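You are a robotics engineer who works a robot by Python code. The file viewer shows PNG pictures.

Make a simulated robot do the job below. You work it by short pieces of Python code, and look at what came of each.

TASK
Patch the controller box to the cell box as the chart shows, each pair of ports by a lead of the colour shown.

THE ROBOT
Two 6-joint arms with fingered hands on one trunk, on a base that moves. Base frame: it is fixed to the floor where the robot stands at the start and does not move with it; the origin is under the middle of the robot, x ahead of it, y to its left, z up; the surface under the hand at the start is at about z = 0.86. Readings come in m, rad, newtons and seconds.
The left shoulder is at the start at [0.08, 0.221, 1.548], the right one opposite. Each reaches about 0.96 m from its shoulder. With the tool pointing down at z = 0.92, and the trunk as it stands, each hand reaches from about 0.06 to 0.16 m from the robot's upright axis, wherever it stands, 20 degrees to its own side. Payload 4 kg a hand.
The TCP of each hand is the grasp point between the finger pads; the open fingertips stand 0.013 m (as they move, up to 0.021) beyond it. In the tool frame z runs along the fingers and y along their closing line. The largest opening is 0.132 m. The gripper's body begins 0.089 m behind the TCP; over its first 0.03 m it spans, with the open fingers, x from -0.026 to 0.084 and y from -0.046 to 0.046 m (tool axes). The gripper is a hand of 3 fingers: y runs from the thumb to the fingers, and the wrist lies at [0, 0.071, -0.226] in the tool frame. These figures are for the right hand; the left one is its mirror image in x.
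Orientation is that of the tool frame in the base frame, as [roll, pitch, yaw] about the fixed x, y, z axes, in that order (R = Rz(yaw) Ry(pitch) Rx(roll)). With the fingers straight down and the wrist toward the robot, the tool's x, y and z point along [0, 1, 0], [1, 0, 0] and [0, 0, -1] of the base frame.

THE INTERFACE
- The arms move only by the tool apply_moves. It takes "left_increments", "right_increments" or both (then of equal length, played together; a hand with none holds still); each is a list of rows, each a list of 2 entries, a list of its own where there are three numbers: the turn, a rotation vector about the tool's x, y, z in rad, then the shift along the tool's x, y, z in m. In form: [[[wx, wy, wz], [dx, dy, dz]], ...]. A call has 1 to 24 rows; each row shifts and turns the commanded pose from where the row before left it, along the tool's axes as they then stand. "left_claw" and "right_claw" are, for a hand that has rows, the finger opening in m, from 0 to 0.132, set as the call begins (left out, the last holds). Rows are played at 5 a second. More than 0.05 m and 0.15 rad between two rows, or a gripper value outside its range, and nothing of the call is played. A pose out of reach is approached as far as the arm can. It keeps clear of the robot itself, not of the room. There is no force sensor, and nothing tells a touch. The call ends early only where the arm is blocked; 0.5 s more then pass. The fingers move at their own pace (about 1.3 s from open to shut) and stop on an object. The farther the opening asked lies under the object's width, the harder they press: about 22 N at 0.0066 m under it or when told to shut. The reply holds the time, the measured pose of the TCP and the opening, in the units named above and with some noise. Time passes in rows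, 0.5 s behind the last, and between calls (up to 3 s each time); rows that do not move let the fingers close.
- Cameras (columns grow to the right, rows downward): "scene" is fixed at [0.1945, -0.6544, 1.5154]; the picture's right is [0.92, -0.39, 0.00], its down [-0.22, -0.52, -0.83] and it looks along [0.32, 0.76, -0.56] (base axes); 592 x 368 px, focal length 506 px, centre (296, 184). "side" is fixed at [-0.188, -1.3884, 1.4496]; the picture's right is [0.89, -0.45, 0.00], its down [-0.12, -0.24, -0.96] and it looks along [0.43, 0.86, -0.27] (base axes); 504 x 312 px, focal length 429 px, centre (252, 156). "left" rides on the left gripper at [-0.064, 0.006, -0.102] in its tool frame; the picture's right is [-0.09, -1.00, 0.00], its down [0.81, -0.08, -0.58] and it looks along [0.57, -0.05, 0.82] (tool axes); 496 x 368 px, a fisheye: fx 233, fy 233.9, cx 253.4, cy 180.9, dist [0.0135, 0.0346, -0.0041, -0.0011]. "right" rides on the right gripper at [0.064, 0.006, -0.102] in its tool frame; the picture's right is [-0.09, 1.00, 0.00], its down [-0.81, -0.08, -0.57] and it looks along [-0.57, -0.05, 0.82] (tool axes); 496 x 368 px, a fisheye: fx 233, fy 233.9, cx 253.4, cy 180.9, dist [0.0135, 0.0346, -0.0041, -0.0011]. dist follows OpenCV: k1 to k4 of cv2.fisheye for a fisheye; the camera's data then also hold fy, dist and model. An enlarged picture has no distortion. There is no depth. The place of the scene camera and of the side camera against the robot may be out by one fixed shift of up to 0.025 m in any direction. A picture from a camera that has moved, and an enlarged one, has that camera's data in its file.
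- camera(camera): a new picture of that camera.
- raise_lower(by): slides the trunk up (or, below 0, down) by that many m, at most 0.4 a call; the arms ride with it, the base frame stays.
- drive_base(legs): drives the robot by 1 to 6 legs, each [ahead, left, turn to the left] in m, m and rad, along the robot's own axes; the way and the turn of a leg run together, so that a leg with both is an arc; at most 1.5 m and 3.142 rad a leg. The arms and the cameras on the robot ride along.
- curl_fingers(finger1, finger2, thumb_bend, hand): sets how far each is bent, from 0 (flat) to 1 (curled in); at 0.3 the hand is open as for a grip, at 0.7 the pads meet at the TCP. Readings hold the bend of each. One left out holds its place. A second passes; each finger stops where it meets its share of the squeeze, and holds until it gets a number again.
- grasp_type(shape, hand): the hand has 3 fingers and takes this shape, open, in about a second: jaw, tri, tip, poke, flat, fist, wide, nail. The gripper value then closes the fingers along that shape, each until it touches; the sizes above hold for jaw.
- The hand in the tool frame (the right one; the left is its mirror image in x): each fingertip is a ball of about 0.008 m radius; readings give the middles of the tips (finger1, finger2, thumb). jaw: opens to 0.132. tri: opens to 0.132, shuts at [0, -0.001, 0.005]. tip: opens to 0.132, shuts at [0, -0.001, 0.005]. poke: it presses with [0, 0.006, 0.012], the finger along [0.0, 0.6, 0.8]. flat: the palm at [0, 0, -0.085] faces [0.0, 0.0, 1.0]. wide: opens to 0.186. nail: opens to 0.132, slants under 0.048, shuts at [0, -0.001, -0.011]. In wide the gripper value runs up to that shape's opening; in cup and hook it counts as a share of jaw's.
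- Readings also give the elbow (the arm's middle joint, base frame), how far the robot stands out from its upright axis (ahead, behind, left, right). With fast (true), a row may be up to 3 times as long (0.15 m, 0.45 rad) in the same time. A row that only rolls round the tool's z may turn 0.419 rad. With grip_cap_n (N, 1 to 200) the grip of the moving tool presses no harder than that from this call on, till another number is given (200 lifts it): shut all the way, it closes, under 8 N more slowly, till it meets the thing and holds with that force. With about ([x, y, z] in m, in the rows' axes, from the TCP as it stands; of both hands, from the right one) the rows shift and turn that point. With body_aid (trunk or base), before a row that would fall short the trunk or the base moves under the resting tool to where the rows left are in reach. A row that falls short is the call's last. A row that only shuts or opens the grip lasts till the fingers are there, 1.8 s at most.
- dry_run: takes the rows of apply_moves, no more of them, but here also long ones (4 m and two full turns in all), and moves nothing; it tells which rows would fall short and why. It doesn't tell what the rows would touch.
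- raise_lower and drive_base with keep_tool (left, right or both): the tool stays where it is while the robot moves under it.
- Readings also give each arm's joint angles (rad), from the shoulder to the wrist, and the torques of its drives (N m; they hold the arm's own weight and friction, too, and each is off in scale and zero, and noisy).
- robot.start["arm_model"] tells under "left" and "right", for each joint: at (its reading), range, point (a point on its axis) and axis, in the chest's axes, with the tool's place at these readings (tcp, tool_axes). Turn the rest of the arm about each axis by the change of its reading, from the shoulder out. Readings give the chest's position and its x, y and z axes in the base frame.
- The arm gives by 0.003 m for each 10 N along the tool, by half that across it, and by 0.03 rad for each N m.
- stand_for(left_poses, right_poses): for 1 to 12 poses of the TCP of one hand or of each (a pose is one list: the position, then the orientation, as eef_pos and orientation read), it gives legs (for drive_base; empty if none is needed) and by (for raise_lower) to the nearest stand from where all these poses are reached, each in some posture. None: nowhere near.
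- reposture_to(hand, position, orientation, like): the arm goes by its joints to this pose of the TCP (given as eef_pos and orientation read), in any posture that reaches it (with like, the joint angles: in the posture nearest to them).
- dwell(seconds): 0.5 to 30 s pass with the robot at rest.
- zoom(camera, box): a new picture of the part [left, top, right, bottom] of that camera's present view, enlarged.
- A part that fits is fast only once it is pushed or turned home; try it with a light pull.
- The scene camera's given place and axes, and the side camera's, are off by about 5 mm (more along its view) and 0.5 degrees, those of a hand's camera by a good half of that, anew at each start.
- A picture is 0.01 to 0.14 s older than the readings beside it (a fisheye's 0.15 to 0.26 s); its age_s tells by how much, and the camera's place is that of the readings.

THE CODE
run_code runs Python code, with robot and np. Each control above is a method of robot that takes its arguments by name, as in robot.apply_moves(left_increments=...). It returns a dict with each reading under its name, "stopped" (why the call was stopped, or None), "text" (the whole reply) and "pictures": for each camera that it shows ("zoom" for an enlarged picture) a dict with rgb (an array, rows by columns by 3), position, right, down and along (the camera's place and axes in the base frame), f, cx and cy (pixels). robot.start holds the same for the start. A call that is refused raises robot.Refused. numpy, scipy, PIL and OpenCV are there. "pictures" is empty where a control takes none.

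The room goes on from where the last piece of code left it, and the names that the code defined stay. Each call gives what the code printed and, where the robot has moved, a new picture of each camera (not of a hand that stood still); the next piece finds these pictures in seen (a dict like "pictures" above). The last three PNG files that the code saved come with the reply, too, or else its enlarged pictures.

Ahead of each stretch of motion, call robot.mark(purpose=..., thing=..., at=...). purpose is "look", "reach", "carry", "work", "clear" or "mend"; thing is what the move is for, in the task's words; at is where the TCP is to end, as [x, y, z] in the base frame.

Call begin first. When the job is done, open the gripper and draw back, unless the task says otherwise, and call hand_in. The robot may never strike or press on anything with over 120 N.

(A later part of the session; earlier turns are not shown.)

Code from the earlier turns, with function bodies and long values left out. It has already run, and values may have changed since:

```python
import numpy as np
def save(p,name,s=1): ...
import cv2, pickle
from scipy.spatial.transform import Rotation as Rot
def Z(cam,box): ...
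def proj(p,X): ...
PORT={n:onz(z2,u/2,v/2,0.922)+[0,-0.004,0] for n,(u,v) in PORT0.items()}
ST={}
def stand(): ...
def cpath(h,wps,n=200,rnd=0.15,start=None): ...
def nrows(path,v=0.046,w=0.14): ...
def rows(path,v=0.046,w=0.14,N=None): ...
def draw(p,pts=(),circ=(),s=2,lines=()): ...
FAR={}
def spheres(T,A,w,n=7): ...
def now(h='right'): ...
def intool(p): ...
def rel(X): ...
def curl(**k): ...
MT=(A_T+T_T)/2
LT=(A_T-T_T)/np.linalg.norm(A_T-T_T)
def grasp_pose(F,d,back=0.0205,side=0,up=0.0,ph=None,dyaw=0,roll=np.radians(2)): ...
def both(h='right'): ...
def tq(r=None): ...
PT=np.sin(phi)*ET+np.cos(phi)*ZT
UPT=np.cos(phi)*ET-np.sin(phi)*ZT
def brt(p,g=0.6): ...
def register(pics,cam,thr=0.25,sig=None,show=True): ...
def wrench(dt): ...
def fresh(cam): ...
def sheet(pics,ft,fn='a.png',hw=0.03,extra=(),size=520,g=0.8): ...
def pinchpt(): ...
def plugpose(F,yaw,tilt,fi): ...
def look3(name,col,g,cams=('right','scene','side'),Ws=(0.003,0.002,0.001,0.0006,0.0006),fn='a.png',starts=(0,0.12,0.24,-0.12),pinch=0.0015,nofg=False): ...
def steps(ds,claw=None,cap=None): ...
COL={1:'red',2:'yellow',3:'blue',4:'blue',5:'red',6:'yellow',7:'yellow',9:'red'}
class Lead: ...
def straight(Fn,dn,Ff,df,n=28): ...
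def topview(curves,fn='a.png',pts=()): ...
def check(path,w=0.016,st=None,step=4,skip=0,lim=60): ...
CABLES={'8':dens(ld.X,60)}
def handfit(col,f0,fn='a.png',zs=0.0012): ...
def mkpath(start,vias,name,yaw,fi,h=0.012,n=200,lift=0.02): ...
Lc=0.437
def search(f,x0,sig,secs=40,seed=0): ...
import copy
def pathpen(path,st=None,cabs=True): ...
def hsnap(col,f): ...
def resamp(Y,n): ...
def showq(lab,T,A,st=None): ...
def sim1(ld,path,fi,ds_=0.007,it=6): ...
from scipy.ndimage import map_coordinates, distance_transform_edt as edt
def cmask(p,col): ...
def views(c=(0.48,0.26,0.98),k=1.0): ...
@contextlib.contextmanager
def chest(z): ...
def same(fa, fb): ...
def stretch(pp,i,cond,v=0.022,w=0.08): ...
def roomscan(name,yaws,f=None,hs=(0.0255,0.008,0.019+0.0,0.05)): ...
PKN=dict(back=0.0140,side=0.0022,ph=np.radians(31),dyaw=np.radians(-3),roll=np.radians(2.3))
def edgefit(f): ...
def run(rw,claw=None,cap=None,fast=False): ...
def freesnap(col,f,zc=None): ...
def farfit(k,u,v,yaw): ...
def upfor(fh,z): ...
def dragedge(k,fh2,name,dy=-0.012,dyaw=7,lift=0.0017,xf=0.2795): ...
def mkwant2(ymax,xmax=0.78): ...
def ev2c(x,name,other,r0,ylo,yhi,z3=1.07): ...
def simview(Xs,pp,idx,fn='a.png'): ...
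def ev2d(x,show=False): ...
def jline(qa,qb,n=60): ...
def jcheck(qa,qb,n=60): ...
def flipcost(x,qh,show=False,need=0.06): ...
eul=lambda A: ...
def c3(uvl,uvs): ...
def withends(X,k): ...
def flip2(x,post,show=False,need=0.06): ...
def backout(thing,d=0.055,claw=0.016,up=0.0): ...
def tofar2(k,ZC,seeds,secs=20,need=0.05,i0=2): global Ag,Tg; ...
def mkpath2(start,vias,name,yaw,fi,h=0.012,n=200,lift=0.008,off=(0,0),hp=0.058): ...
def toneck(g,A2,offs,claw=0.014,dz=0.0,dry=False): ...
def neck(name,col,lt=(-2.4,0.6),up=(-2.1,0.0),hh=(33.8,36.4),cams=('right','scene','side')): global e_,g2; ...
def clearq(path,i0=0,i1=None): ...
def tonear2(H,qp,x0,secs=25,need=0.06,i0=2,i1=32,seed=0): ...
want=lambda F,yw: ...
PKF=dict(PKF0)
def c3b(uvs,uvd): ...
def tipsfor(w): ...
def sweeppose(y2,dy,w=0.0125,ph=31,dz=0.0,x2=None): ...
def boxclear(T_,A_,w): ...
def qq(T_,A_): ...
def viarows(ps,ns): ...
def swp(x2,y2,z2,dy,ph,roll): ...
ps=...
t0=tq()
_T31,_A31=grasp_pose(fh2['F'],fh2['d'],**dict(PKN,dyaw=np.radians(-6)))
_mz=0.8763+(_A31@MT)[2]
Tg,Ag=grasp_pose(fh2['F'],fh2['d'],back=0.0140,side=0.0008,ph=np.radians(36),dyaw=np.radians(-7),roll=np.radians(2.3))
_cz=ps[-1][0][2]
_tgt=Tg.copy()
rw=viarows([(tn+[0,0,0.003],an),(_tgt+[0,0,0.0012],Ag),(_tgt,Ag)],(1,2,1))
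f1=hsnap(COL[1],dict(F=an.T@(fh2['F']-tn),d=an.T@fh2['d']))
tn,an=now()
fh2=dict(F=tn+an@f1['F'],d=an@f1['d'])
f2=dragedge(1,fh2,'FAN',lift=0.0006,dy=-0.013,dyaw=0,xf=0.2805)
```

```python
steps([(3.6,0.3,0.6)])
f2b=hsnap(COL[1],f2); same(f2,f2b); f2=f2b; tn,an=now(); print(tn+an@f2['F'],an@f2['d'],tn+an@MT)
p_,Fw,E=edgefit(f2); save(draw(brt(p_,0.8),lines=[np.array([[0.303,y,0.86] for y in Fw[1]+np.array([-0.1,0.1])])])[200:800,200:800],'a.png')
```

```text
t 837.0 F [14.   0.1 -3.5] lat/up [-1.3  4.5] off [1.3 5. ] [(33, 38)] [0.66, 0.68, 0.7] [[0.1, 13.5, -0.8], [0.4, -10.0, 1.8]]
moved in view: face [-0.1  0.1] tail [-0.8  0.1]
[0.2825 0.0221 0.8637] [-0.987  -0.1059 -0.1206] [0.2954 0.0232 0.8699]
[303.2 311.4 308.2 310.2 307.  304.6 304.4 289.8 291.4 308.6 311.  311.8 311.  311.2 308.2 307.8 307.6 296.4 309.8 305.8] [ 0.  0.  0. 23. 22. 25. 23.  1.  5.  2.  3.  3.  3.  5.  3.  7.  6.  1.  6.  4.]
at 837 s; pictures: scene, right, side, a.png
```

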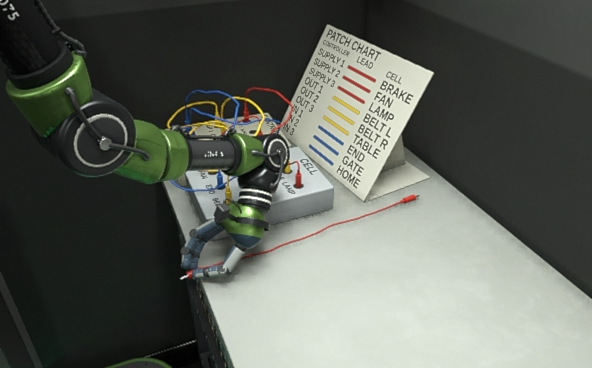

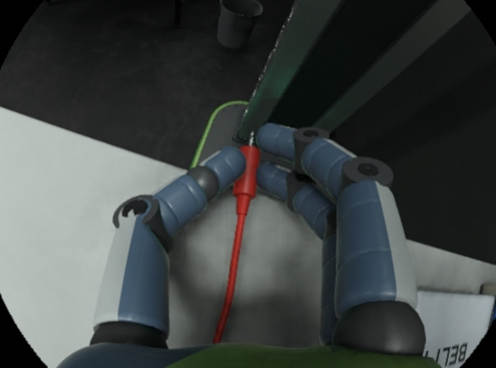

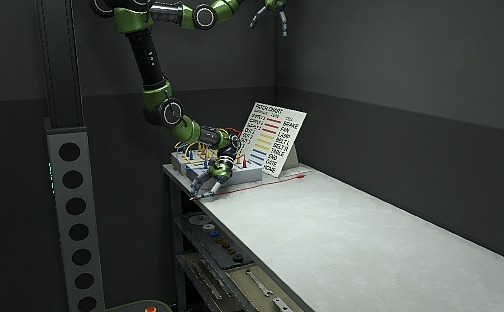

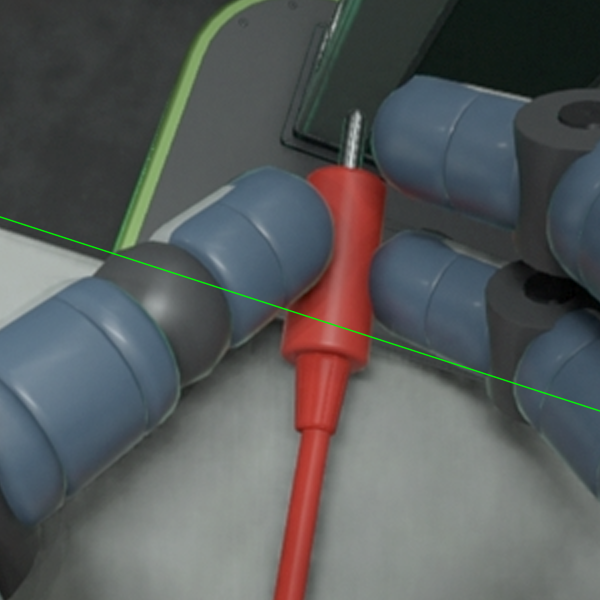

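```python
def sinkgrip2(f,sink,fwd,droll,dpitch):
    T,A=both(); d=A@f['d']; dh=np.array([d[0],d[1],0]); dh/=np.linalg.norm(dh); R_=Rot.from_rotvec(np.cross(dh,[0,0,1])*np.radians(dpitch)).as_matrix()@Rot.from_rotvec(dh*np.radians(droll)).as_matrix(); m=T+A@MT
    lat=(f['F']-f['d']*((f['F']-MT)@f['d'])-MT)@LT
    A2=R_@A; T2=m+fwd*dh-[0,0,sink]+A@LT*lat*0.7-A2@MT; showq('sunk',T2,A2); print('lat %.1f'%(lat*1e3),'fingers down',np.degrees(np.arcsin(-A[2,2])).round(1),'->',np.degrees(np.arcsin(-A2[2,2])).round(1))
    return rows(cpath('right',[(T2,A2)],start=(T,A)),N=2)
rw=sinkgrip2(f2,0.0054,0.0026,6,4.0); _F,_d=tn+an@f2['F'],an@f2['d']
run([[[0,0,0],[0,0,0]]]+rw,claw=0.0125,cap=10)
print(wrench(tq()-t0).round(1),ST['right_eef_pos'])
tn,an=now(); f3=freesnap(COL[1],dict(F=an.T@(_F+[0,0,0.0008]-tn),d=an.T@(_d+[0,0,0.03])))
```

```text
sunk                   F [-0.41  0.29  0.76  2.66  1.89  1.26] m0.12 b0.23  N [-0.41  0.29  0.76 -0.48 -1.89 -1.88] m0.12 b0.23
lat 0.4 fingers down 36.5 -> 32.6
[1.2 1.8 3.2] [0.2936, 0.0209, 0.8732]
F [0.2807 0.0228 0.8636] dz -0.077 [(44, 50)] back 10.6 off [-0.3 -0.4] [[1.4, 16.4, 0.8], [0.2, -15.3, -0.1]]
at 838 s; pictures: scene, right, side, a.png
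```

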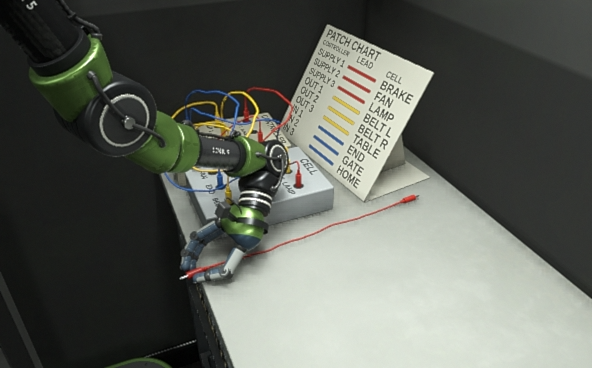

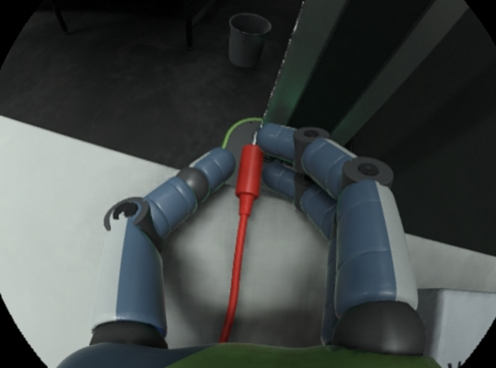

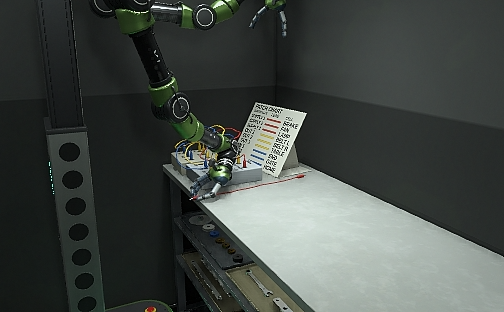

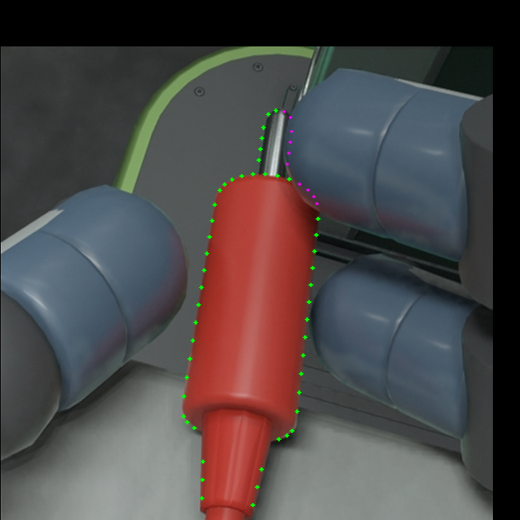

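```python
_F,_d=tn+an@f3['F'],an@f3['d']
steps([(2.7,0.3,0.7)]); print(wrench(tq()-t0).round(1),ST['right_eef_pos'])
tn,an=now(); f3=freesnap(COL[1],dict(F=an.T@(_F-tn),d=an.T@_d)); m_,_=pinchpt(); e=m_-f3['F']; _o=(e-f3['d']*(e@f3['d']))@np.c_[LT,UPT]*1e3
if abs(_o[1])<1.4:
    curl(finger2=0.705,thumb_bend=0.695); f4=hsnap(COL[1],f3); print(wrench(tq()-t0).round(1)); sheet([intool(f4['pics'][0])],f4,'b.png')
```

```text
[-0.7  1.8  3.6] [0.2971, 0.0214, 0.8728]
F [0.2827 0.0225 0.8649] dz -0.068 [(42, 48)] back 13.1 off [-0.9 -0.4] [[1.4, 16.4, 0.8], [0.0, -16.0, -1.0]]
bend [0.66, 0.68, 0.68] tips rel [[10.24, 5.57, 19.67], [-0.03, 11.81, -0.79], [0.84, -13.18, -0.92]] w 0.0151
t 840.4 F [15.3 -0.  -0. ] lat/up [1.6 1.8] off [-0.3 -0.4] [(31, 35)] [0.66, 0.68, 0.68] [[-0.0, 11.8, -0.8], [0.8, -13.2, -0.9]]
[0.  2.2 3.4]
at 840 s; pictures: scene, side, a.png, b.png
```

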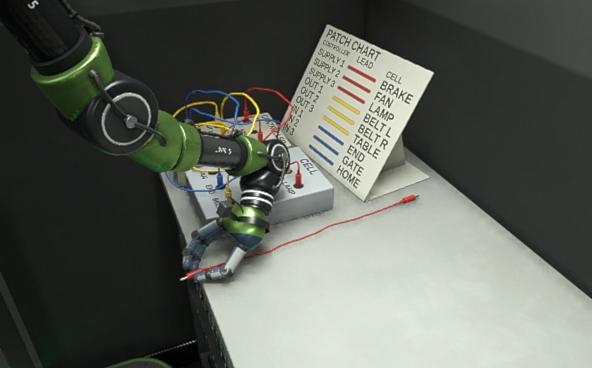

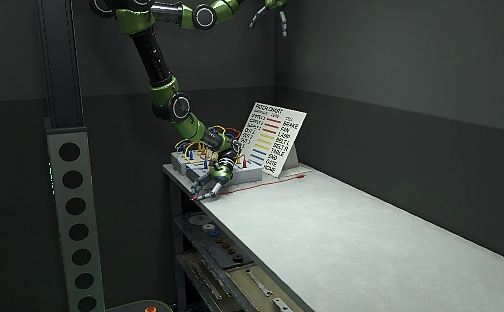

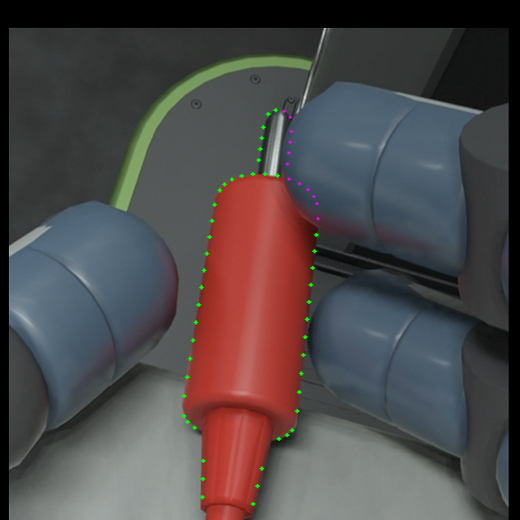

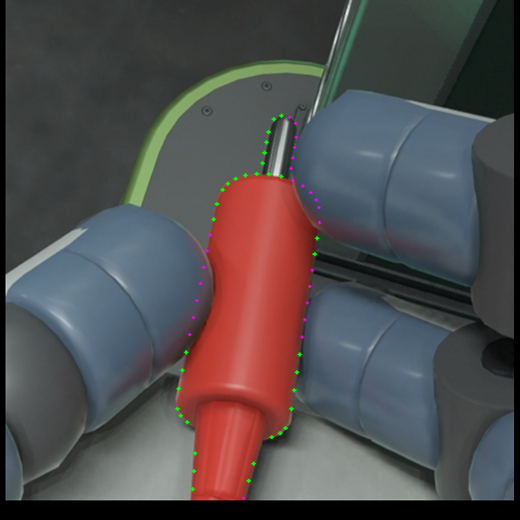

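```python
farfit(1,414,198,3)
```

```text
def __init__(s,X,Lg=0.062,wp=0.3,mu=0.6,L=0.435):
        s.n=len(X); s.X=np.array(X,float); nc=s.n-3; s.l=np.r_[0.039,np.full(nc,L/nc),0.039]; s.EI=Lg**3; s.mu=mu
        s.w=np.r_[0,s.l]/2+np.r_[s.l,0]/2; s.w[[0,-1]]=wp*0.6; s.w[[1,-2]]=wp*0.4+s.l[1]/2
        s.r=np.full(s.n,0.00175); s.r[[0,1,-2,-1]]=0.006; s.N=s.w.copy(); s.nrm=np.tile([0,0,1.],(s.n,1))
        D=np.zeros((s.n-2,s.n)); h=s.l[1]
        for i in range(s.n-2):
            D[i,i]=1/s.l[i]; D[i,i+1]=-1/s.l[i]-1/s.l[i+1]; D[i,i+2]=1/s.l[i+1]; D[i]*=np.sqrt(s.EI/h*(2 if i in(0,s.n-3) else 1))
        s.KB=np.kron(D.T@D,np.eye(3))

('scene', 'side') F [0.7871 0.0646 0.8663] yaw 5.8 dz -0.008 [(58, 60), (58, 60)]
at 840 s; pictures: a.png
```

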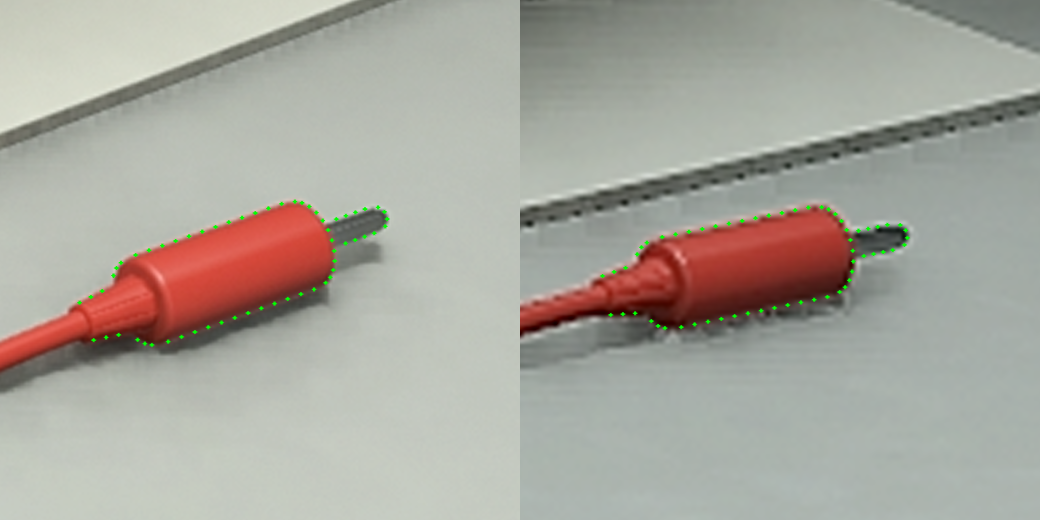

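```python
from scipy.spatial import cKDTree
_S=np.concatenate([resamp(np.r_[[PORT['BELT R']],CABLES['2'][:20]],90),resamp(np.r_[[PORT['END']],CABLES['3'][:18]],90),resamp(CABLES['4'][10:26],60),resamp(np.r_[[PORT['HOME']],CABLES['8'][:4]],25),resamp(np.r_[[PORT['LAMP']],CABLES['9'][:3]],20)])+[0.009,0.002,-0.002]
STR=cKDTree(_S)
class Lead2(Lead):
    def sdf(s,X):
        d,n=Lead.sdf(s,X); e,i=STR.query(X); nn=(X-_S[i])/np.maximum(e,1e-9)[:,None]; e=e-0.0095-s.r; m=e<d; m[:2]=False; d=np.where(m,e,d); n[m]=nn[m]; return d,n
fi=dict(F=f4['F'],d=f4['d']); start=both()
_fl=dict(F=fi['F']+0.001*UPT,d=(fi['d']+0.07*UPT)/np.linalg.norm(fi['d']+0.07*UPT))
print('FAN'); roomscan('FAN',range(-10,70,10),_fl)
_ff=dict(F=MT+0.016*PT-0.003*UPT,d=(PT+0.06*UPT)/np.linalg.norm(PT+0.06*UPT))
for z in (1.40,1.43):
    with chest(z): print('SUPPLY 2',z); roomscan('SUPPLY 2',range(110,180,10),_ff)
with chest(1.42):
    for F_,yw in (((0.60,-0.07),-45),((0.56,-0.10),-55),((0.62,-0.06),-35),((0.58,-0.09),-30),((0.64,-0.03),-30),((0.52,-0.12),-60)):
        _T,_A=grasp_pose([*F_,0.866],[np.cos(np.radians(yw)),np.sin(np.radians(yw)),0],**PKF); print(F_,yw,check([(_T+[0,0,0.02],_A),(_T,_A)],step=1,lim=30))
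```

```text
FAN
-10 m0.03 {'8': (4, 'B2'), '7': (-1, 'B0'), '3': (12, 'T1')}
0 m0.16 {'8': (10, 'B2'), '7': (1, 'B0'), '3': (7, 'T1')}
10 m0.32 {'8': (14, 'A2'), '7': (3, 'B0'), '3': (2, 'T1')}
20 m0.49 {'7': (6, 'B0'), '3': (-3, 'T1')}
30 m0.67 {'7': (9, 'B0'), '3': (-10, 'T2')}
40 m0.75 {'7': (10, 'A0'), '4': (11, 'T2'), '3': (-7, 'T2')}
50 m0.72 {'7': (10, 'A0'), '4': (5, 'T2'), '3': (-4, 'T2')}
60 m0.70 {'7': (11, 'A0'), '4': (-1, 'T2'), '3': (-1, 'T2')}
SUPPLY 2 1.4
110 m-0.07 {'9': (-8, 'A1'), '5': (-27, 'ball'), 'plug': (-8, 'B1')}
120 m0.12 {'9': (-9, 'A1'), '5': (-31, 'ball'), 'plug': (-7, 'B1')}
130 m0.30 {'9': (-8, 'A1'), '5': (-26, 'ball'), 'plug': (1, 'B1')}
140 m0.47 {'9': (-6, 'A1'), '5': (-18, 'ball'), 'plug': (4, 'A1')}
150 m0.34 {'9': (2, 'A1'), '5': (-10, 'ball'), 'plug': (7, 'A1')}
160 m-9.00 {'9': (9, 'A1'), '5': (-7, 'A2'), 'plug': (11, 'A1')}
170 m-9.00 {'5': (-10, 'A2')}
SUPPLY 2 1.43
110 m-0.02 {'9': (-8, 'A1'), '5': (-27, 'ball'), 'plug': (-8, 'B1')}
120 m0.18 {'9': (-9, 'A1'), '5': (-31, 'ball'), 'plug': (-7, 'B1')}
130 m0.36 {'9': (-8, 'A1'), '5': (-26, 'ball'), 'plug': (1, 'B1')}
140 m0.47 {'9': (-6, 'A1'), '5': (-18, 'ball'), 'plug': (4, 'A1')}
150 m0.17 {'9': (2, 'A1'), '5': (-10, 'ball'), 'plug': (7, 'A1')}
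160 m-9.00 {'9': (9, 'A1'), '5': (-7, 'A2'), 'plug': (11, 'A1')}
170 m-9.00 {'5': (-10, 'A2')}
(0.6, -0.07) -45 margin (0.85, 0, 3) body 0.10 dq 0.06 rows 1 qend [-0.26 -0.09  1.65 -0.36 -0.65  2.05] {'table': (-1, 'T0', 1)}
(0.56, -0.1) -55 margin (0.69, 1, 6) body 0.08 dq 0.06 rows 1 qend [-0.28 -0.14  1.7  -0.57 -0.74  2.32] {'table': (-1, 'T0', 1)}
(0.62, -0.06) -35 margin (0.85, 0, 3) body 0.10 dq 0.06 rows 1 qend [-0.19 -0.09  1.65 -0.03 -0.6   1.63] {'table': (-1, 'T0', 1)}
(0.58, -0.09) -30 margin (0.72, 0, 3) body 0.05 dq 0.06 rows 1 qend [-0.06 -0.23  1.78  0.28 -0.62  1.26] {'table': (-1, 'T0', 1)}
(0.64, -0.03) -30 margin (0.89, 0, 3) body 0.12 dq 0.06 rows 1 qend [-0.22 -0.05  1.61  0.06 -0.6   1.52] {'cell': (16, 'ball', 1), 'table': (-1, 'T0', 1)}
(0.52, -0.12) -60 margin (0.57, 1, 6) body 0.06 dq 0.06 rows 1 qend [-0.29 -0.21  1.77 -0.65 -0.79  2.43] {'table': (-1, 'T0', 1)}
at 840 s; pictures: none, as the robot has not moved
```

```python
Fw,dw=start[0]+start[1]@fi['F'],start[1]@fi['d']
lay=Lead2(straight(Fw,dw,FAR[1]['F'],FAR[1]['d']),Lg=0.11,wp=0.3,mu=0.5,L=Lc)
_XA=np.concatenate([resamp(X,60) for X in CABLES.values()]); XT=cKDTree(_XA)
def handclear(pp):
    o=[]
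    for t,a in pp:
        P_,R_,N_=spheres(t,a,0.01,3); F=t+a@fi['F']; d=a@fi['d']; P_=np.r_[P_,[F+0.0135*d,F]]; R_=np.r_[R_,0.002,0.006]; o.append((XT.query(P_)[0]-R_).min()-0.002)
    return np.array(o)
def want(F,yw): return 400*max(0,F[1]+0.065)+400*max(0,0.55-F[0])+0.3*max(0,yw+30)+0.3*max(0,-55-yw)
def ev1d(x,show=False,n=32):
    v=x[:-1].reshape(-1,6); pp=mkpath(start,v,'FAN',x[-1],fi,n=n,lift=0.004); hc=handclear(pp[12:-2]); pen=pathpen(pp,cabs=False)+300*np.maximum(0,0.235-v[:,0]).sum()+np.maximum(0,0.012-hc).sum()*500+max(0,x[-1]-10,2-x[-1])
    if pen>40 and not show: return 150+pen
    ld=copy.deepcopy(lay); m,Xs=sim1(ld,pp+[plugpose(PORT['FAN'],x[-1],0,fi)],fi); Fe=ld.X[-1]; d=Fe-ld.X[-2]; yw=np.degrees(np.arctan2(d[1],d[0])); land=want(Fe,yw)
    c=np.mean((m[:,0]**2+0.7*m[:,1]**2)**4)**0.125+pen+land+0.3*nrows(pp)
    if show:
        print('cost %.1f pen %.1f land %.1f rows %d'%(c,pen,land,nrows(pp)),'far',Fe.round(3),'yaw %.0f'%yw); print(' Mp',m[:,0].round(0).astype(int),'\n My',m[:,1].round(0).astype(int),'\n ax',m[:,2].round(0).astype(int),'\n hc',(hc*1e3).round(0).astype(int)); print(v.round(3),x[-1].round(0)); return Xs
    return c
x0=np.r_[0.26,-0.42,0.90,0,85,15, 0.31,-0.2,0.89,-8,62,-15, 0.345,0.02,0.97,5,42,-20, 0.345,0.16,1.0,10,30,-30, 0.36,0.24,0.995,8,18,-40, 5]
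Xs=ev1d(x0,show=True)
sg_=np.r_[np.tile([0.01,0.015,0.008,6,6,8],5),1.5]
x1=search(ev1d,x0,sg_,secs=150); Xs=ev1d(x1,show=True)
pp=mkpath(start,x1[:-1].reshape(-1,6),'FAN',x1[-1],fi,lift=0.004); print(check(pp))
topview([(Xs[i],(220,0,0)) for i in (0,8,14,20,24,28,-1)]+[(np.array([t for t,_ in pp]),(0,0,0))]+[(X,(120,120,200)) for X in CABLES.values()])
```

```text
cost 42.8 pen 1.6 land 1.5 rows 28 far [ 0.628 -0.061  0.865] yaw -38
 Mp [ 7 11 11 11 11 11 12 12 12 12 12 13 14 13 11  8  6  5  5  6  8  9  8  6  5  6  9 14 15 10  8  7  7] 
 My [  1   7   9  11  12  14  16  17  18  19  20  21  -1 -11 -16 -20 -21 -21 -22 -23 -24 -26 -28 -29 -29 -30 -30 -32 -40 -44 -44 -45 -51] 
 ax [  41  -21  -19  -18  -18  -17  -17  -16  -16  -15  -14  -11   29   36   38   38   38   38   37   38   39   40   43   46   49   52   54   58   61   63   61   48 -146] 
 hc [337 322 309 296 281 260 235 200 165 134 101  72  48  41  40  36  28  24]
[[  0.26   -0.42    0.9     0.     85.     15.   ]
 [  0.31   -0.2     0.89   -8.     62.    -15.   ]
 [  0.345   0.02    0.97    5.     42.    -20.   ]
 [  0.345   0.16    1.     10.     30.    -30.   ]
 [  0.36    0.24    0.995   8.     18.    -40.   ]] 5.0
evals 353 cost 35.1
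cost 35.1 pen 0.0 land 0.0 rows 28 far [ 0.61  -0.065  0.865] yaw -36
 Mp [ 7 11 12 12 12 13 13 13 13 13 13 15 15 14 11  6  3  2  2  1  1  1  1  0  1  1  0 -1  1  5  4  4  4] 
 My [  1   7   9  11  12  14  15  17  18  19  20  14  -6 -15 -20 -22 -22 -21 -22 -23 -24 -26 -28 -29 -29 -30 -32 -33 -35 -35 -37 -42 -42] 
 ax [  41  -21  -19  -19  -19  -18  -17  -16  -16  -15  -14    9   36   40   42   40   38   36   36   37   38   40   43   47   50   53   55   57   60   62   63   55 -129] 
 hc [303 272 241 214 194 182 175 160 127  96  63  36  30  30  33  31  20  14]
[[  0.235  -0.422   0.919  -1.998  86.023  15.631]
 [  0.316  -0.226   0.895 -13.285  55.565   6.428]
 [  0.359   0.036   0.972  11.955  47.186 -12.692]
 [  0.349   0.172   0.984   6.895  30.45  -35.233]
 [  0.361   0.203   0.986  16.276  20.106 -54.39 ]] 4.0
margin (0.1, 4, 5) body 0.06 dq 0.14 rows 30 qend [-1.11  0.05  1.51 -0.95 -1.76 -0.9 ] {'cell': (12, 'A2', 0), 'ctrl': (35, 'B0', 199), 'table': (-3, 'A0', 0), 'cab8': (-10, 'fore', 0), 'cab9': (37, 'wrist', 0), 'cab7': (20, 'B0', 199), 'cab6': (44, 'A1', 196), 'cab5': (24, 'fore', 0), 'cab4': (30, 'A1', 192), 'cab3': (8, 'T1', 199), 'cab2': (-15, 'wrist', 0)}
at 840 s; pictures: a.png
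```

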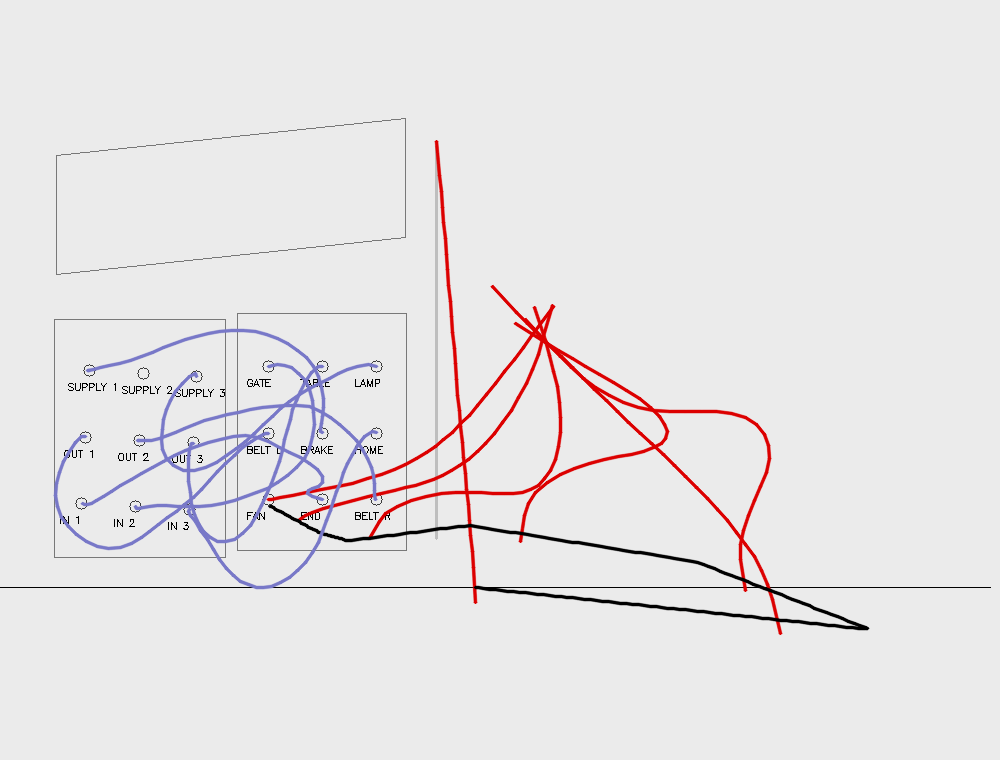

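```python
robot.mark(purpose='carry',thing='red lead: near plug to FAN',at=pp[-1][0].tolist())
j=stretch(pp,0,lambda T:np.arange(len(T))>=112,v=0.034,w=0.09)
f5=hsnap(COL[1],f4); same(f4,f5)
pv=views((0.45,0.25,1.0),1.08)
_ims=[draw(brt(p_,0.8),lines=list(CABLES.values())) for p_ in pv]
save(np.hstack([cv2.resize(i,(int(i.shape[1]*600/i.shape[0]),600)) for i in (_ims[0],_ims[2])]),'a.png'); save(_ims[1],'b.png')
```

```text
at 112 [0.3381, -0.1379, 0.937] 24 rows
t 846.0 F [15.   1.5  1.5] lat/up [1.  4.5] off [0.9 0.5] [(28, 33)] [0.66, 0.67, 0.7] [[0.2, 14.2, -0.4], [0.6, -9.9, 2.1]]
moved in view: face [ 1.7 -0.2] tail [1.8 0.6]
at 846 s; pictures: scene, right, side, a.png, b.png
```

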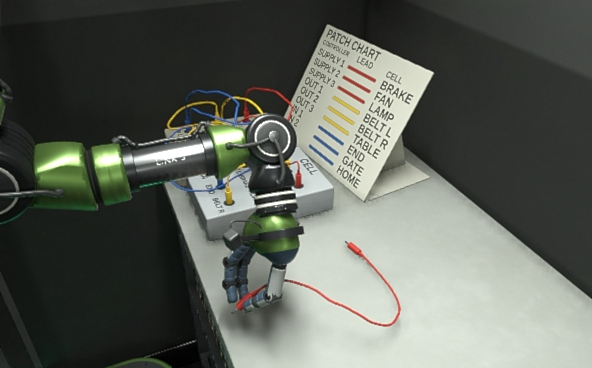

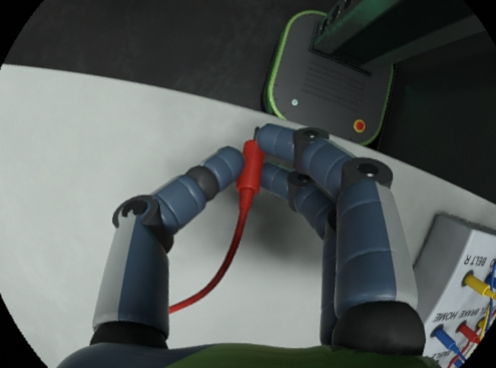

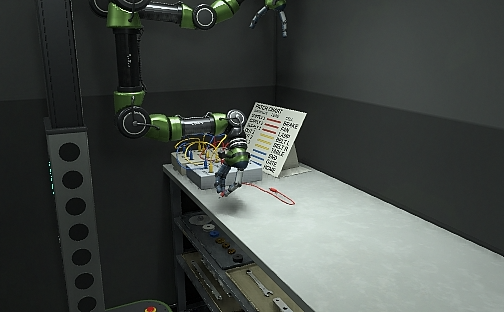

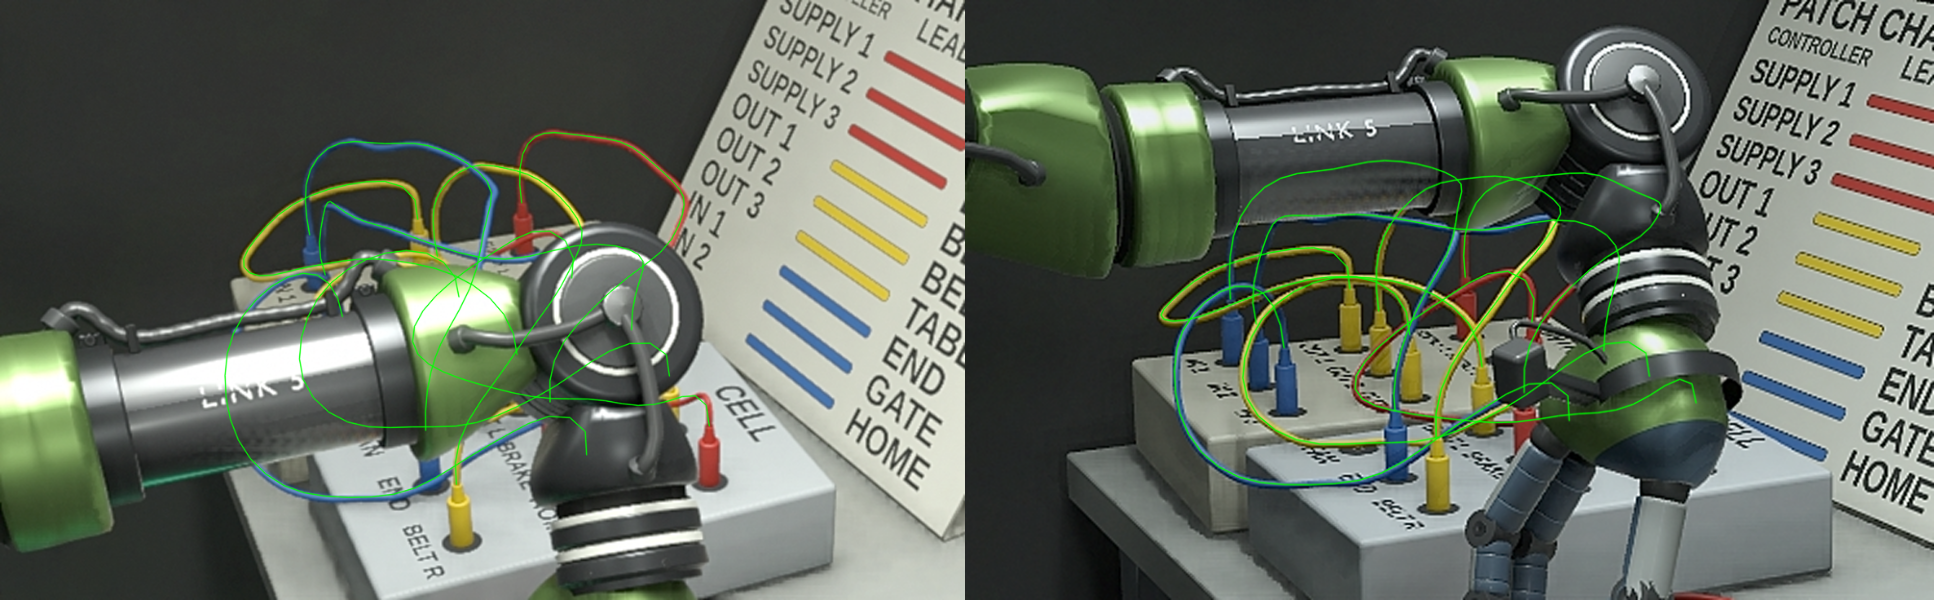

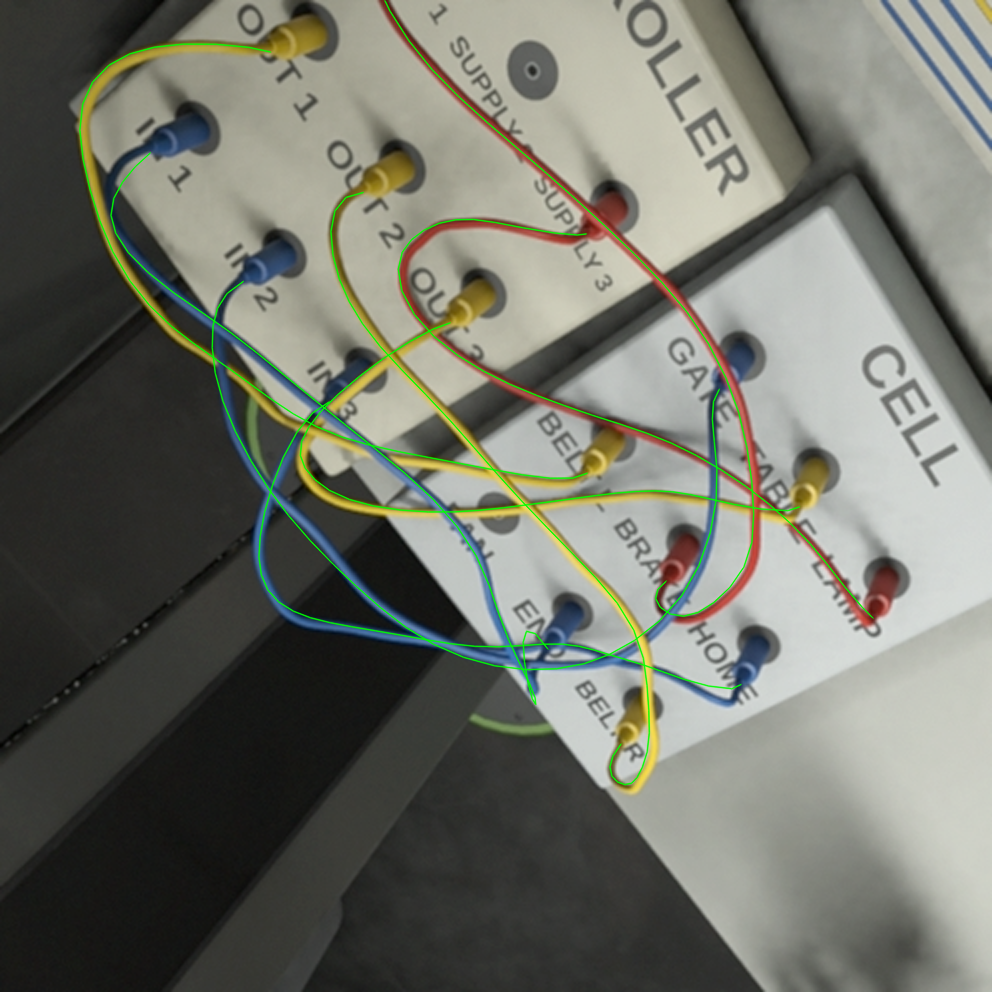

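```python
j=stretch(pp,j,lambda T:np.arange(len(T))>=190,v=0.026,w=0.08)
f6=hsnap(COL[1],f5); same(f5,f6); print(pp[j][0]+pp[j][1]@fi['F']-PORT['FAN'])
_z=[Z('scene',[150,90,420,270])]
```

```text
at 190 [0.3823, 0.2382, 0.9982] 21 rows
t 851.0 F [15.2  1.6  0.8] lat/up [1.6 3.2] off [1.  0.9] [(27, 27)] [0.66, 0.67, 0.7] [[0.2, 14.2, -0.4], [0.6, -9.9, 2.1]]
moved in view: face [-0.1  0.3] tail [-0.2 -0.1]
[-0.0066 -0.0096  0.0594]
at 851 s; pictures: scene, right, side, 3665_zoom.png, 3666_zoom.png
```

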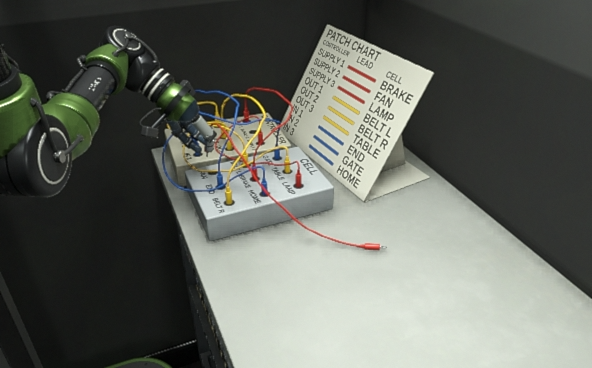

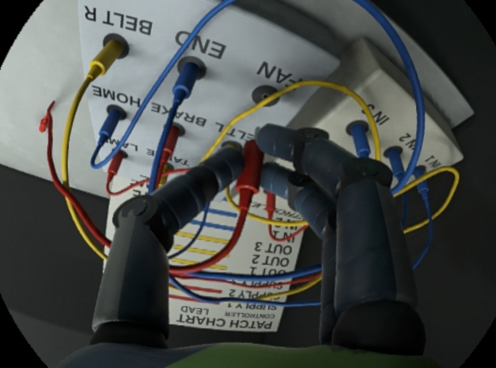

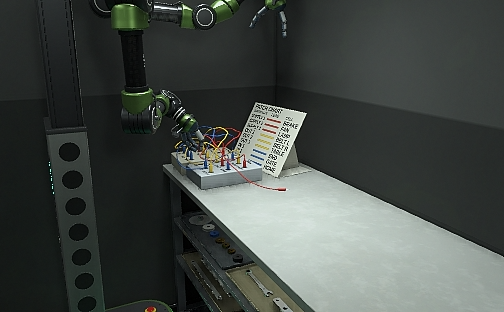

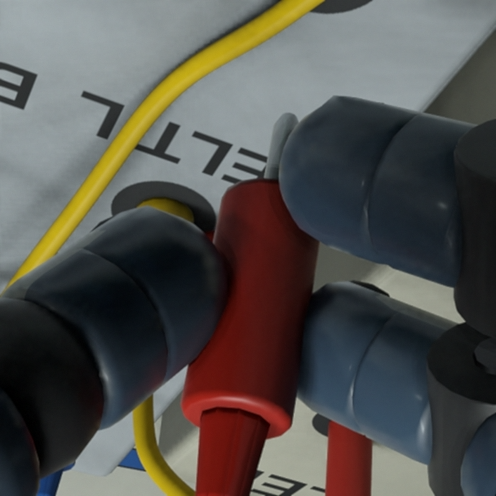

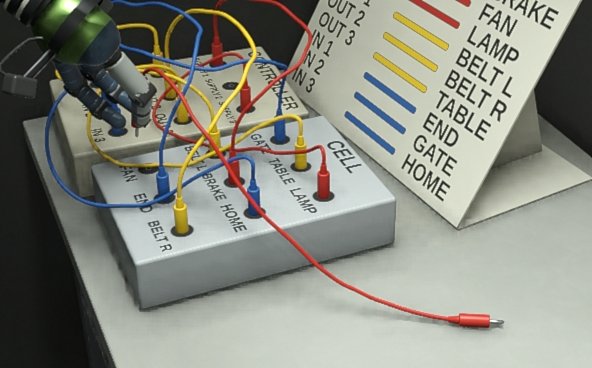

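```python
def y7(show='a.png',cams=('right',)):
    P=PORT['FAN']; p=fresh('right'); u,v=proj(p,P)[0]
    zs=[Z('right',b) for b in([u-70,max(0,v-70),u+70,max(0,v-70)+140],[190,0,350,110],[300,10,470,170],[60,10,220,170])]; (h1,*_),xh=register(zs,'right')
    xs=np.arange(-0.03,0.0401,0.01); ys=np.arange(-0.02,0.05,0.0002); m=cv2.GaussianBlur(cmask(h1,'yellow').astype(np.float32),(0,0),0.7); o=[]
    for x in xs:
        uv=proj(h1,np.c_[np.full(len(ys),P[0]+x),P[1]+ys,np.full(len(ys),0.9218)]); w=map_coordinates(m,[uv[:,1],uv[:,0]],order=1,cval=0)
        i=np.where(w>0.5)[0]
        if len(i): br=np.where(np.diff(i)>3)[0]; i=i[:br[0]+1] if len(br) else i; o.append((x*1e3,ys[i].mean()*1e3))
    o=np.array(o); print('yellow 7 (dx,dy):',o.round(1).tolist())
    ring=P+0.006*np.c_[np.cos(np.linspace(0,6.3,40)),np.sin(np.linspace(0,6.3,40)),np.zeros(40)]
    save(draw(brt(h1,0.8),lines=[ring,np.c_[P[0]+o[:,0]*1e-3,P[1]+o[:,1]*1e-3,np.full(len(o),0.9218)]]),show); return o
o7=y7()
```

```text
right 10 discs [-0.6 -1.8 -1.1  2.3  2.3  3.2] rms 0.27
yellow 7 (dx,dy): [[-30.0, 23.5], [-20.0, 12.8], [-10.0, 7.4], [0.0, 2.7], [10.0, -1.1], [20.0, -5.5], [30.0, -10.2], [40.0, -13.1]]
at 851 s; pictures: a.png
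```

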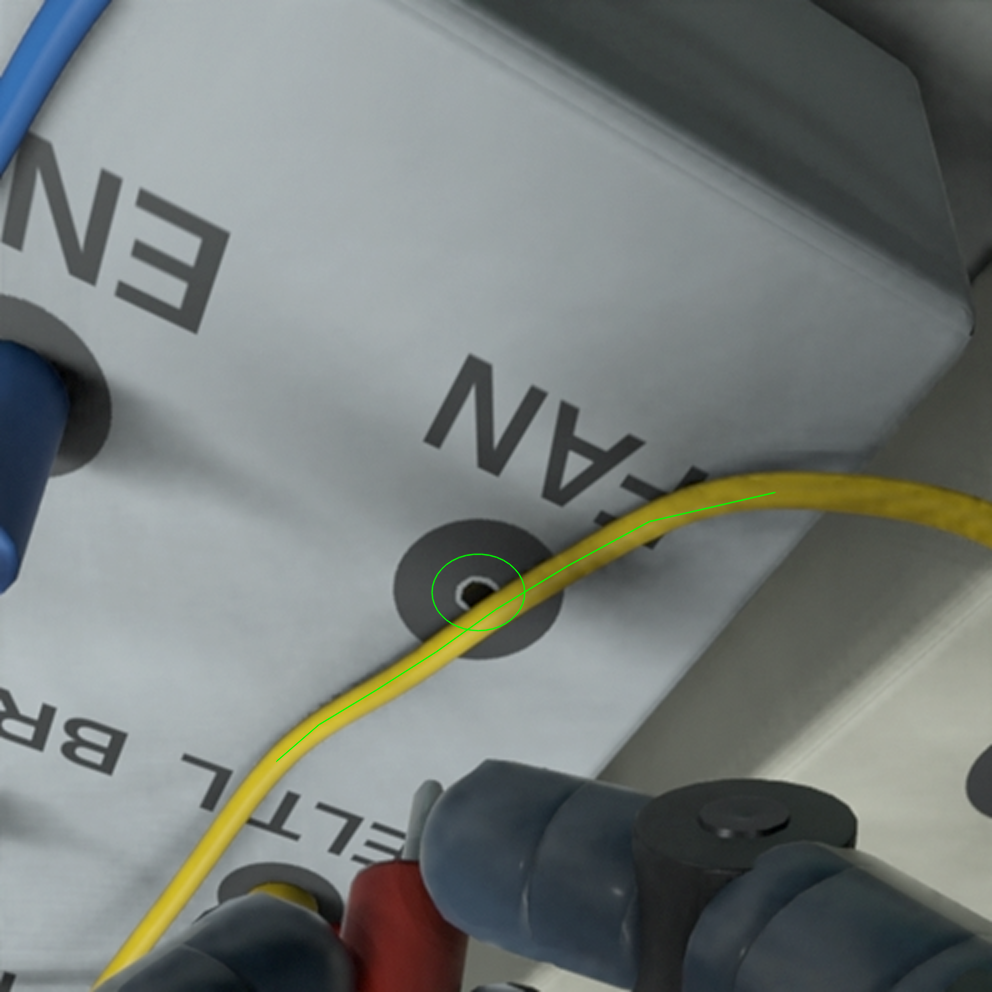

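```python
_d=f6['d']+0.03*UPT; fi=dict(F=f6['F']+0.0005*UPT,d=_d/np.linalg.norm(_d)); start=both(); P_=PORT['FAN']
pp=cpath('right',[plugpose(P_+[-0.007,-0.004,0.0135+0.009],4,0,fi)],start=start,n=60); print(check(pp,lim=20))
robot.mark(purpose='carry',thing='red lead: near plug to FAN',at=pp[-1][0].tolist())
j=stretch(pp,0,lambda T:np.arange(len(T))>=59,v=0.014,w=0.07)
f7_=hsnap(COL[1],f6); same(f6,f7_)
g=look3('FAN',COL[1],f7_)
```

```text
margin (0.25, 16, 5) body 0.11 dq 0.01 rows 1 qend [-1.14  0.02  1.52 -0.99 -1.76 -0.84] {'cell': (17, 'B0', 59), 'cab8': (14, 'B2', 59), 'cab3': (9, 'T1', 59)}
at 59 [0.3798, 0.2433, 0.9597] 4 rows
t 852.3 F [15.   1.6  1. ] lat/up [1.8 2.7] off [1.  0.6] [(29, 32)] [0.66, 0.67, 0.7] [[0.2, 14.2, -0.4], [0.6, -9.9, 2.1]]
moved in view: face [0.1 0. ] tail [ 0.  -0.1]
right 5 discs [-0.2 -1.4 -0.4  1.5  1.8  1.8] rms 0.17
scores [np.float32(60.7), np.float32(60.6), np.float32(60.6), np.float32(60.7)]
FAN tip-port [-8.52 -4.64  7.92] lean deg [-1.2 -0.4] [(27, 34), (18, 21), (24, 37)] sd [0.07 0.04 0.05] | in hand [14.94  1.41  2.03] [1.1 6. ] pinch over face 14.6 off [1.  0.3] hand-read [-0.1 -0.2 -1.5]
at 852 s; pictures: scene, right, side, a.png
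```

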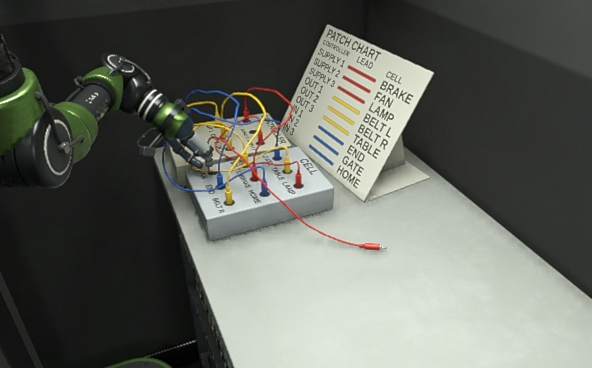

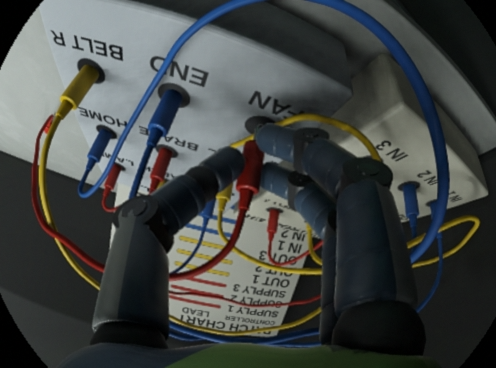

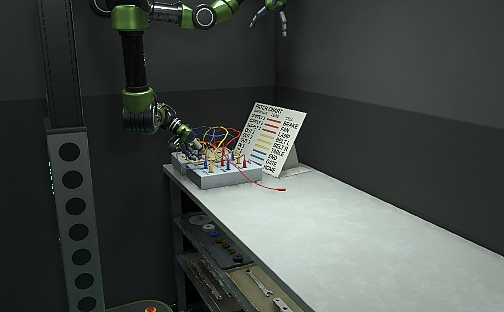

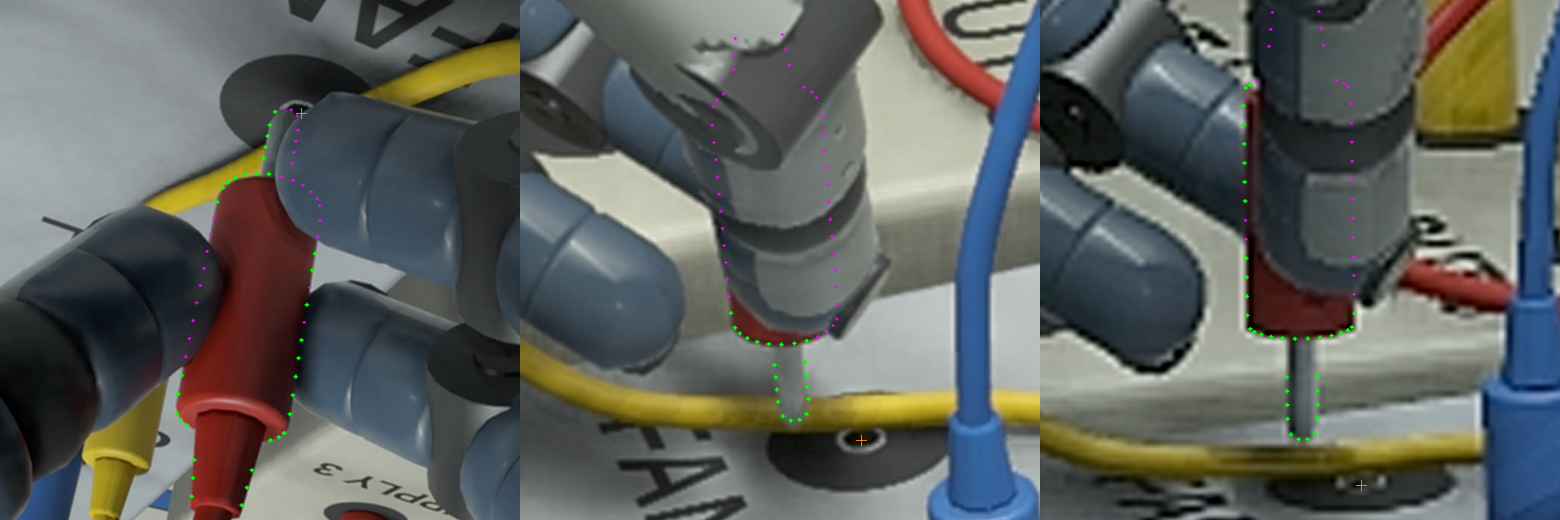

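```python
robot.mark(purpose='work',thing='yellow lead lying over the FAN socket: push it aside',at=(both()[0]+[0.003,0.027,-0.007]).tolist())
t0=tq(); steps([(0.3,0.5,-3.6),(0.3,1.5,-2.4),(0.3,2.5,-0.9),(0.6,5,0),(0.6,6,0),(0.6,6,0),(0.6,5.5,0)]); print(wrench(tq()-t0).round(1))
f8=hsnap(COL[1],f7_); same(f7_,f8)
g=look3('FAN',COL[1],g['tool'],fn='b.png'); o7=y7()
```

```text
[ 0.4 -0.5 -0.6]
t 854.3 F [15.   1.6  1. ] lat/up [1.9 2.7] off [1.  0.5] [(30, 32)] [0.66, 0.67, 0.7] [[0.2, 14.2, -0.4], [0.6, -9.9, 2.1]]
moved in view: face [ 0. -0.] tail [-0. -0.]
right 4 discs [ 0.6 -1.6 -0.9  2.7 -0.5  3. ] rms 0.14
scores [np.float32(58.0), np.float32(58.0), np.float32(58.0), np.float32(58.0)]
FAN tip-port [-5.53 22.43  0.64] lean deg [-0.7 -0.1] [(20, 29), (14, 15), (24, 37)] sd [0.07 0.04 0.06] | in hand [14.54  1.53  1.89] [1.3 5.6] pinch over face 14.2 off [1.  0.3] hand-read [-1.2 -0.2 -2.1]
right 4 discs [ 0.6 -1.6 -0.9  2.8 -0.5  3. ] rms 0.15
yellow 7 (dx,dy): [[-20.0, 32.6], [10.0, 20.7], [20.0, 19.6]]
at 856 s; pictures: scene, right, side, b.png, a.png
```

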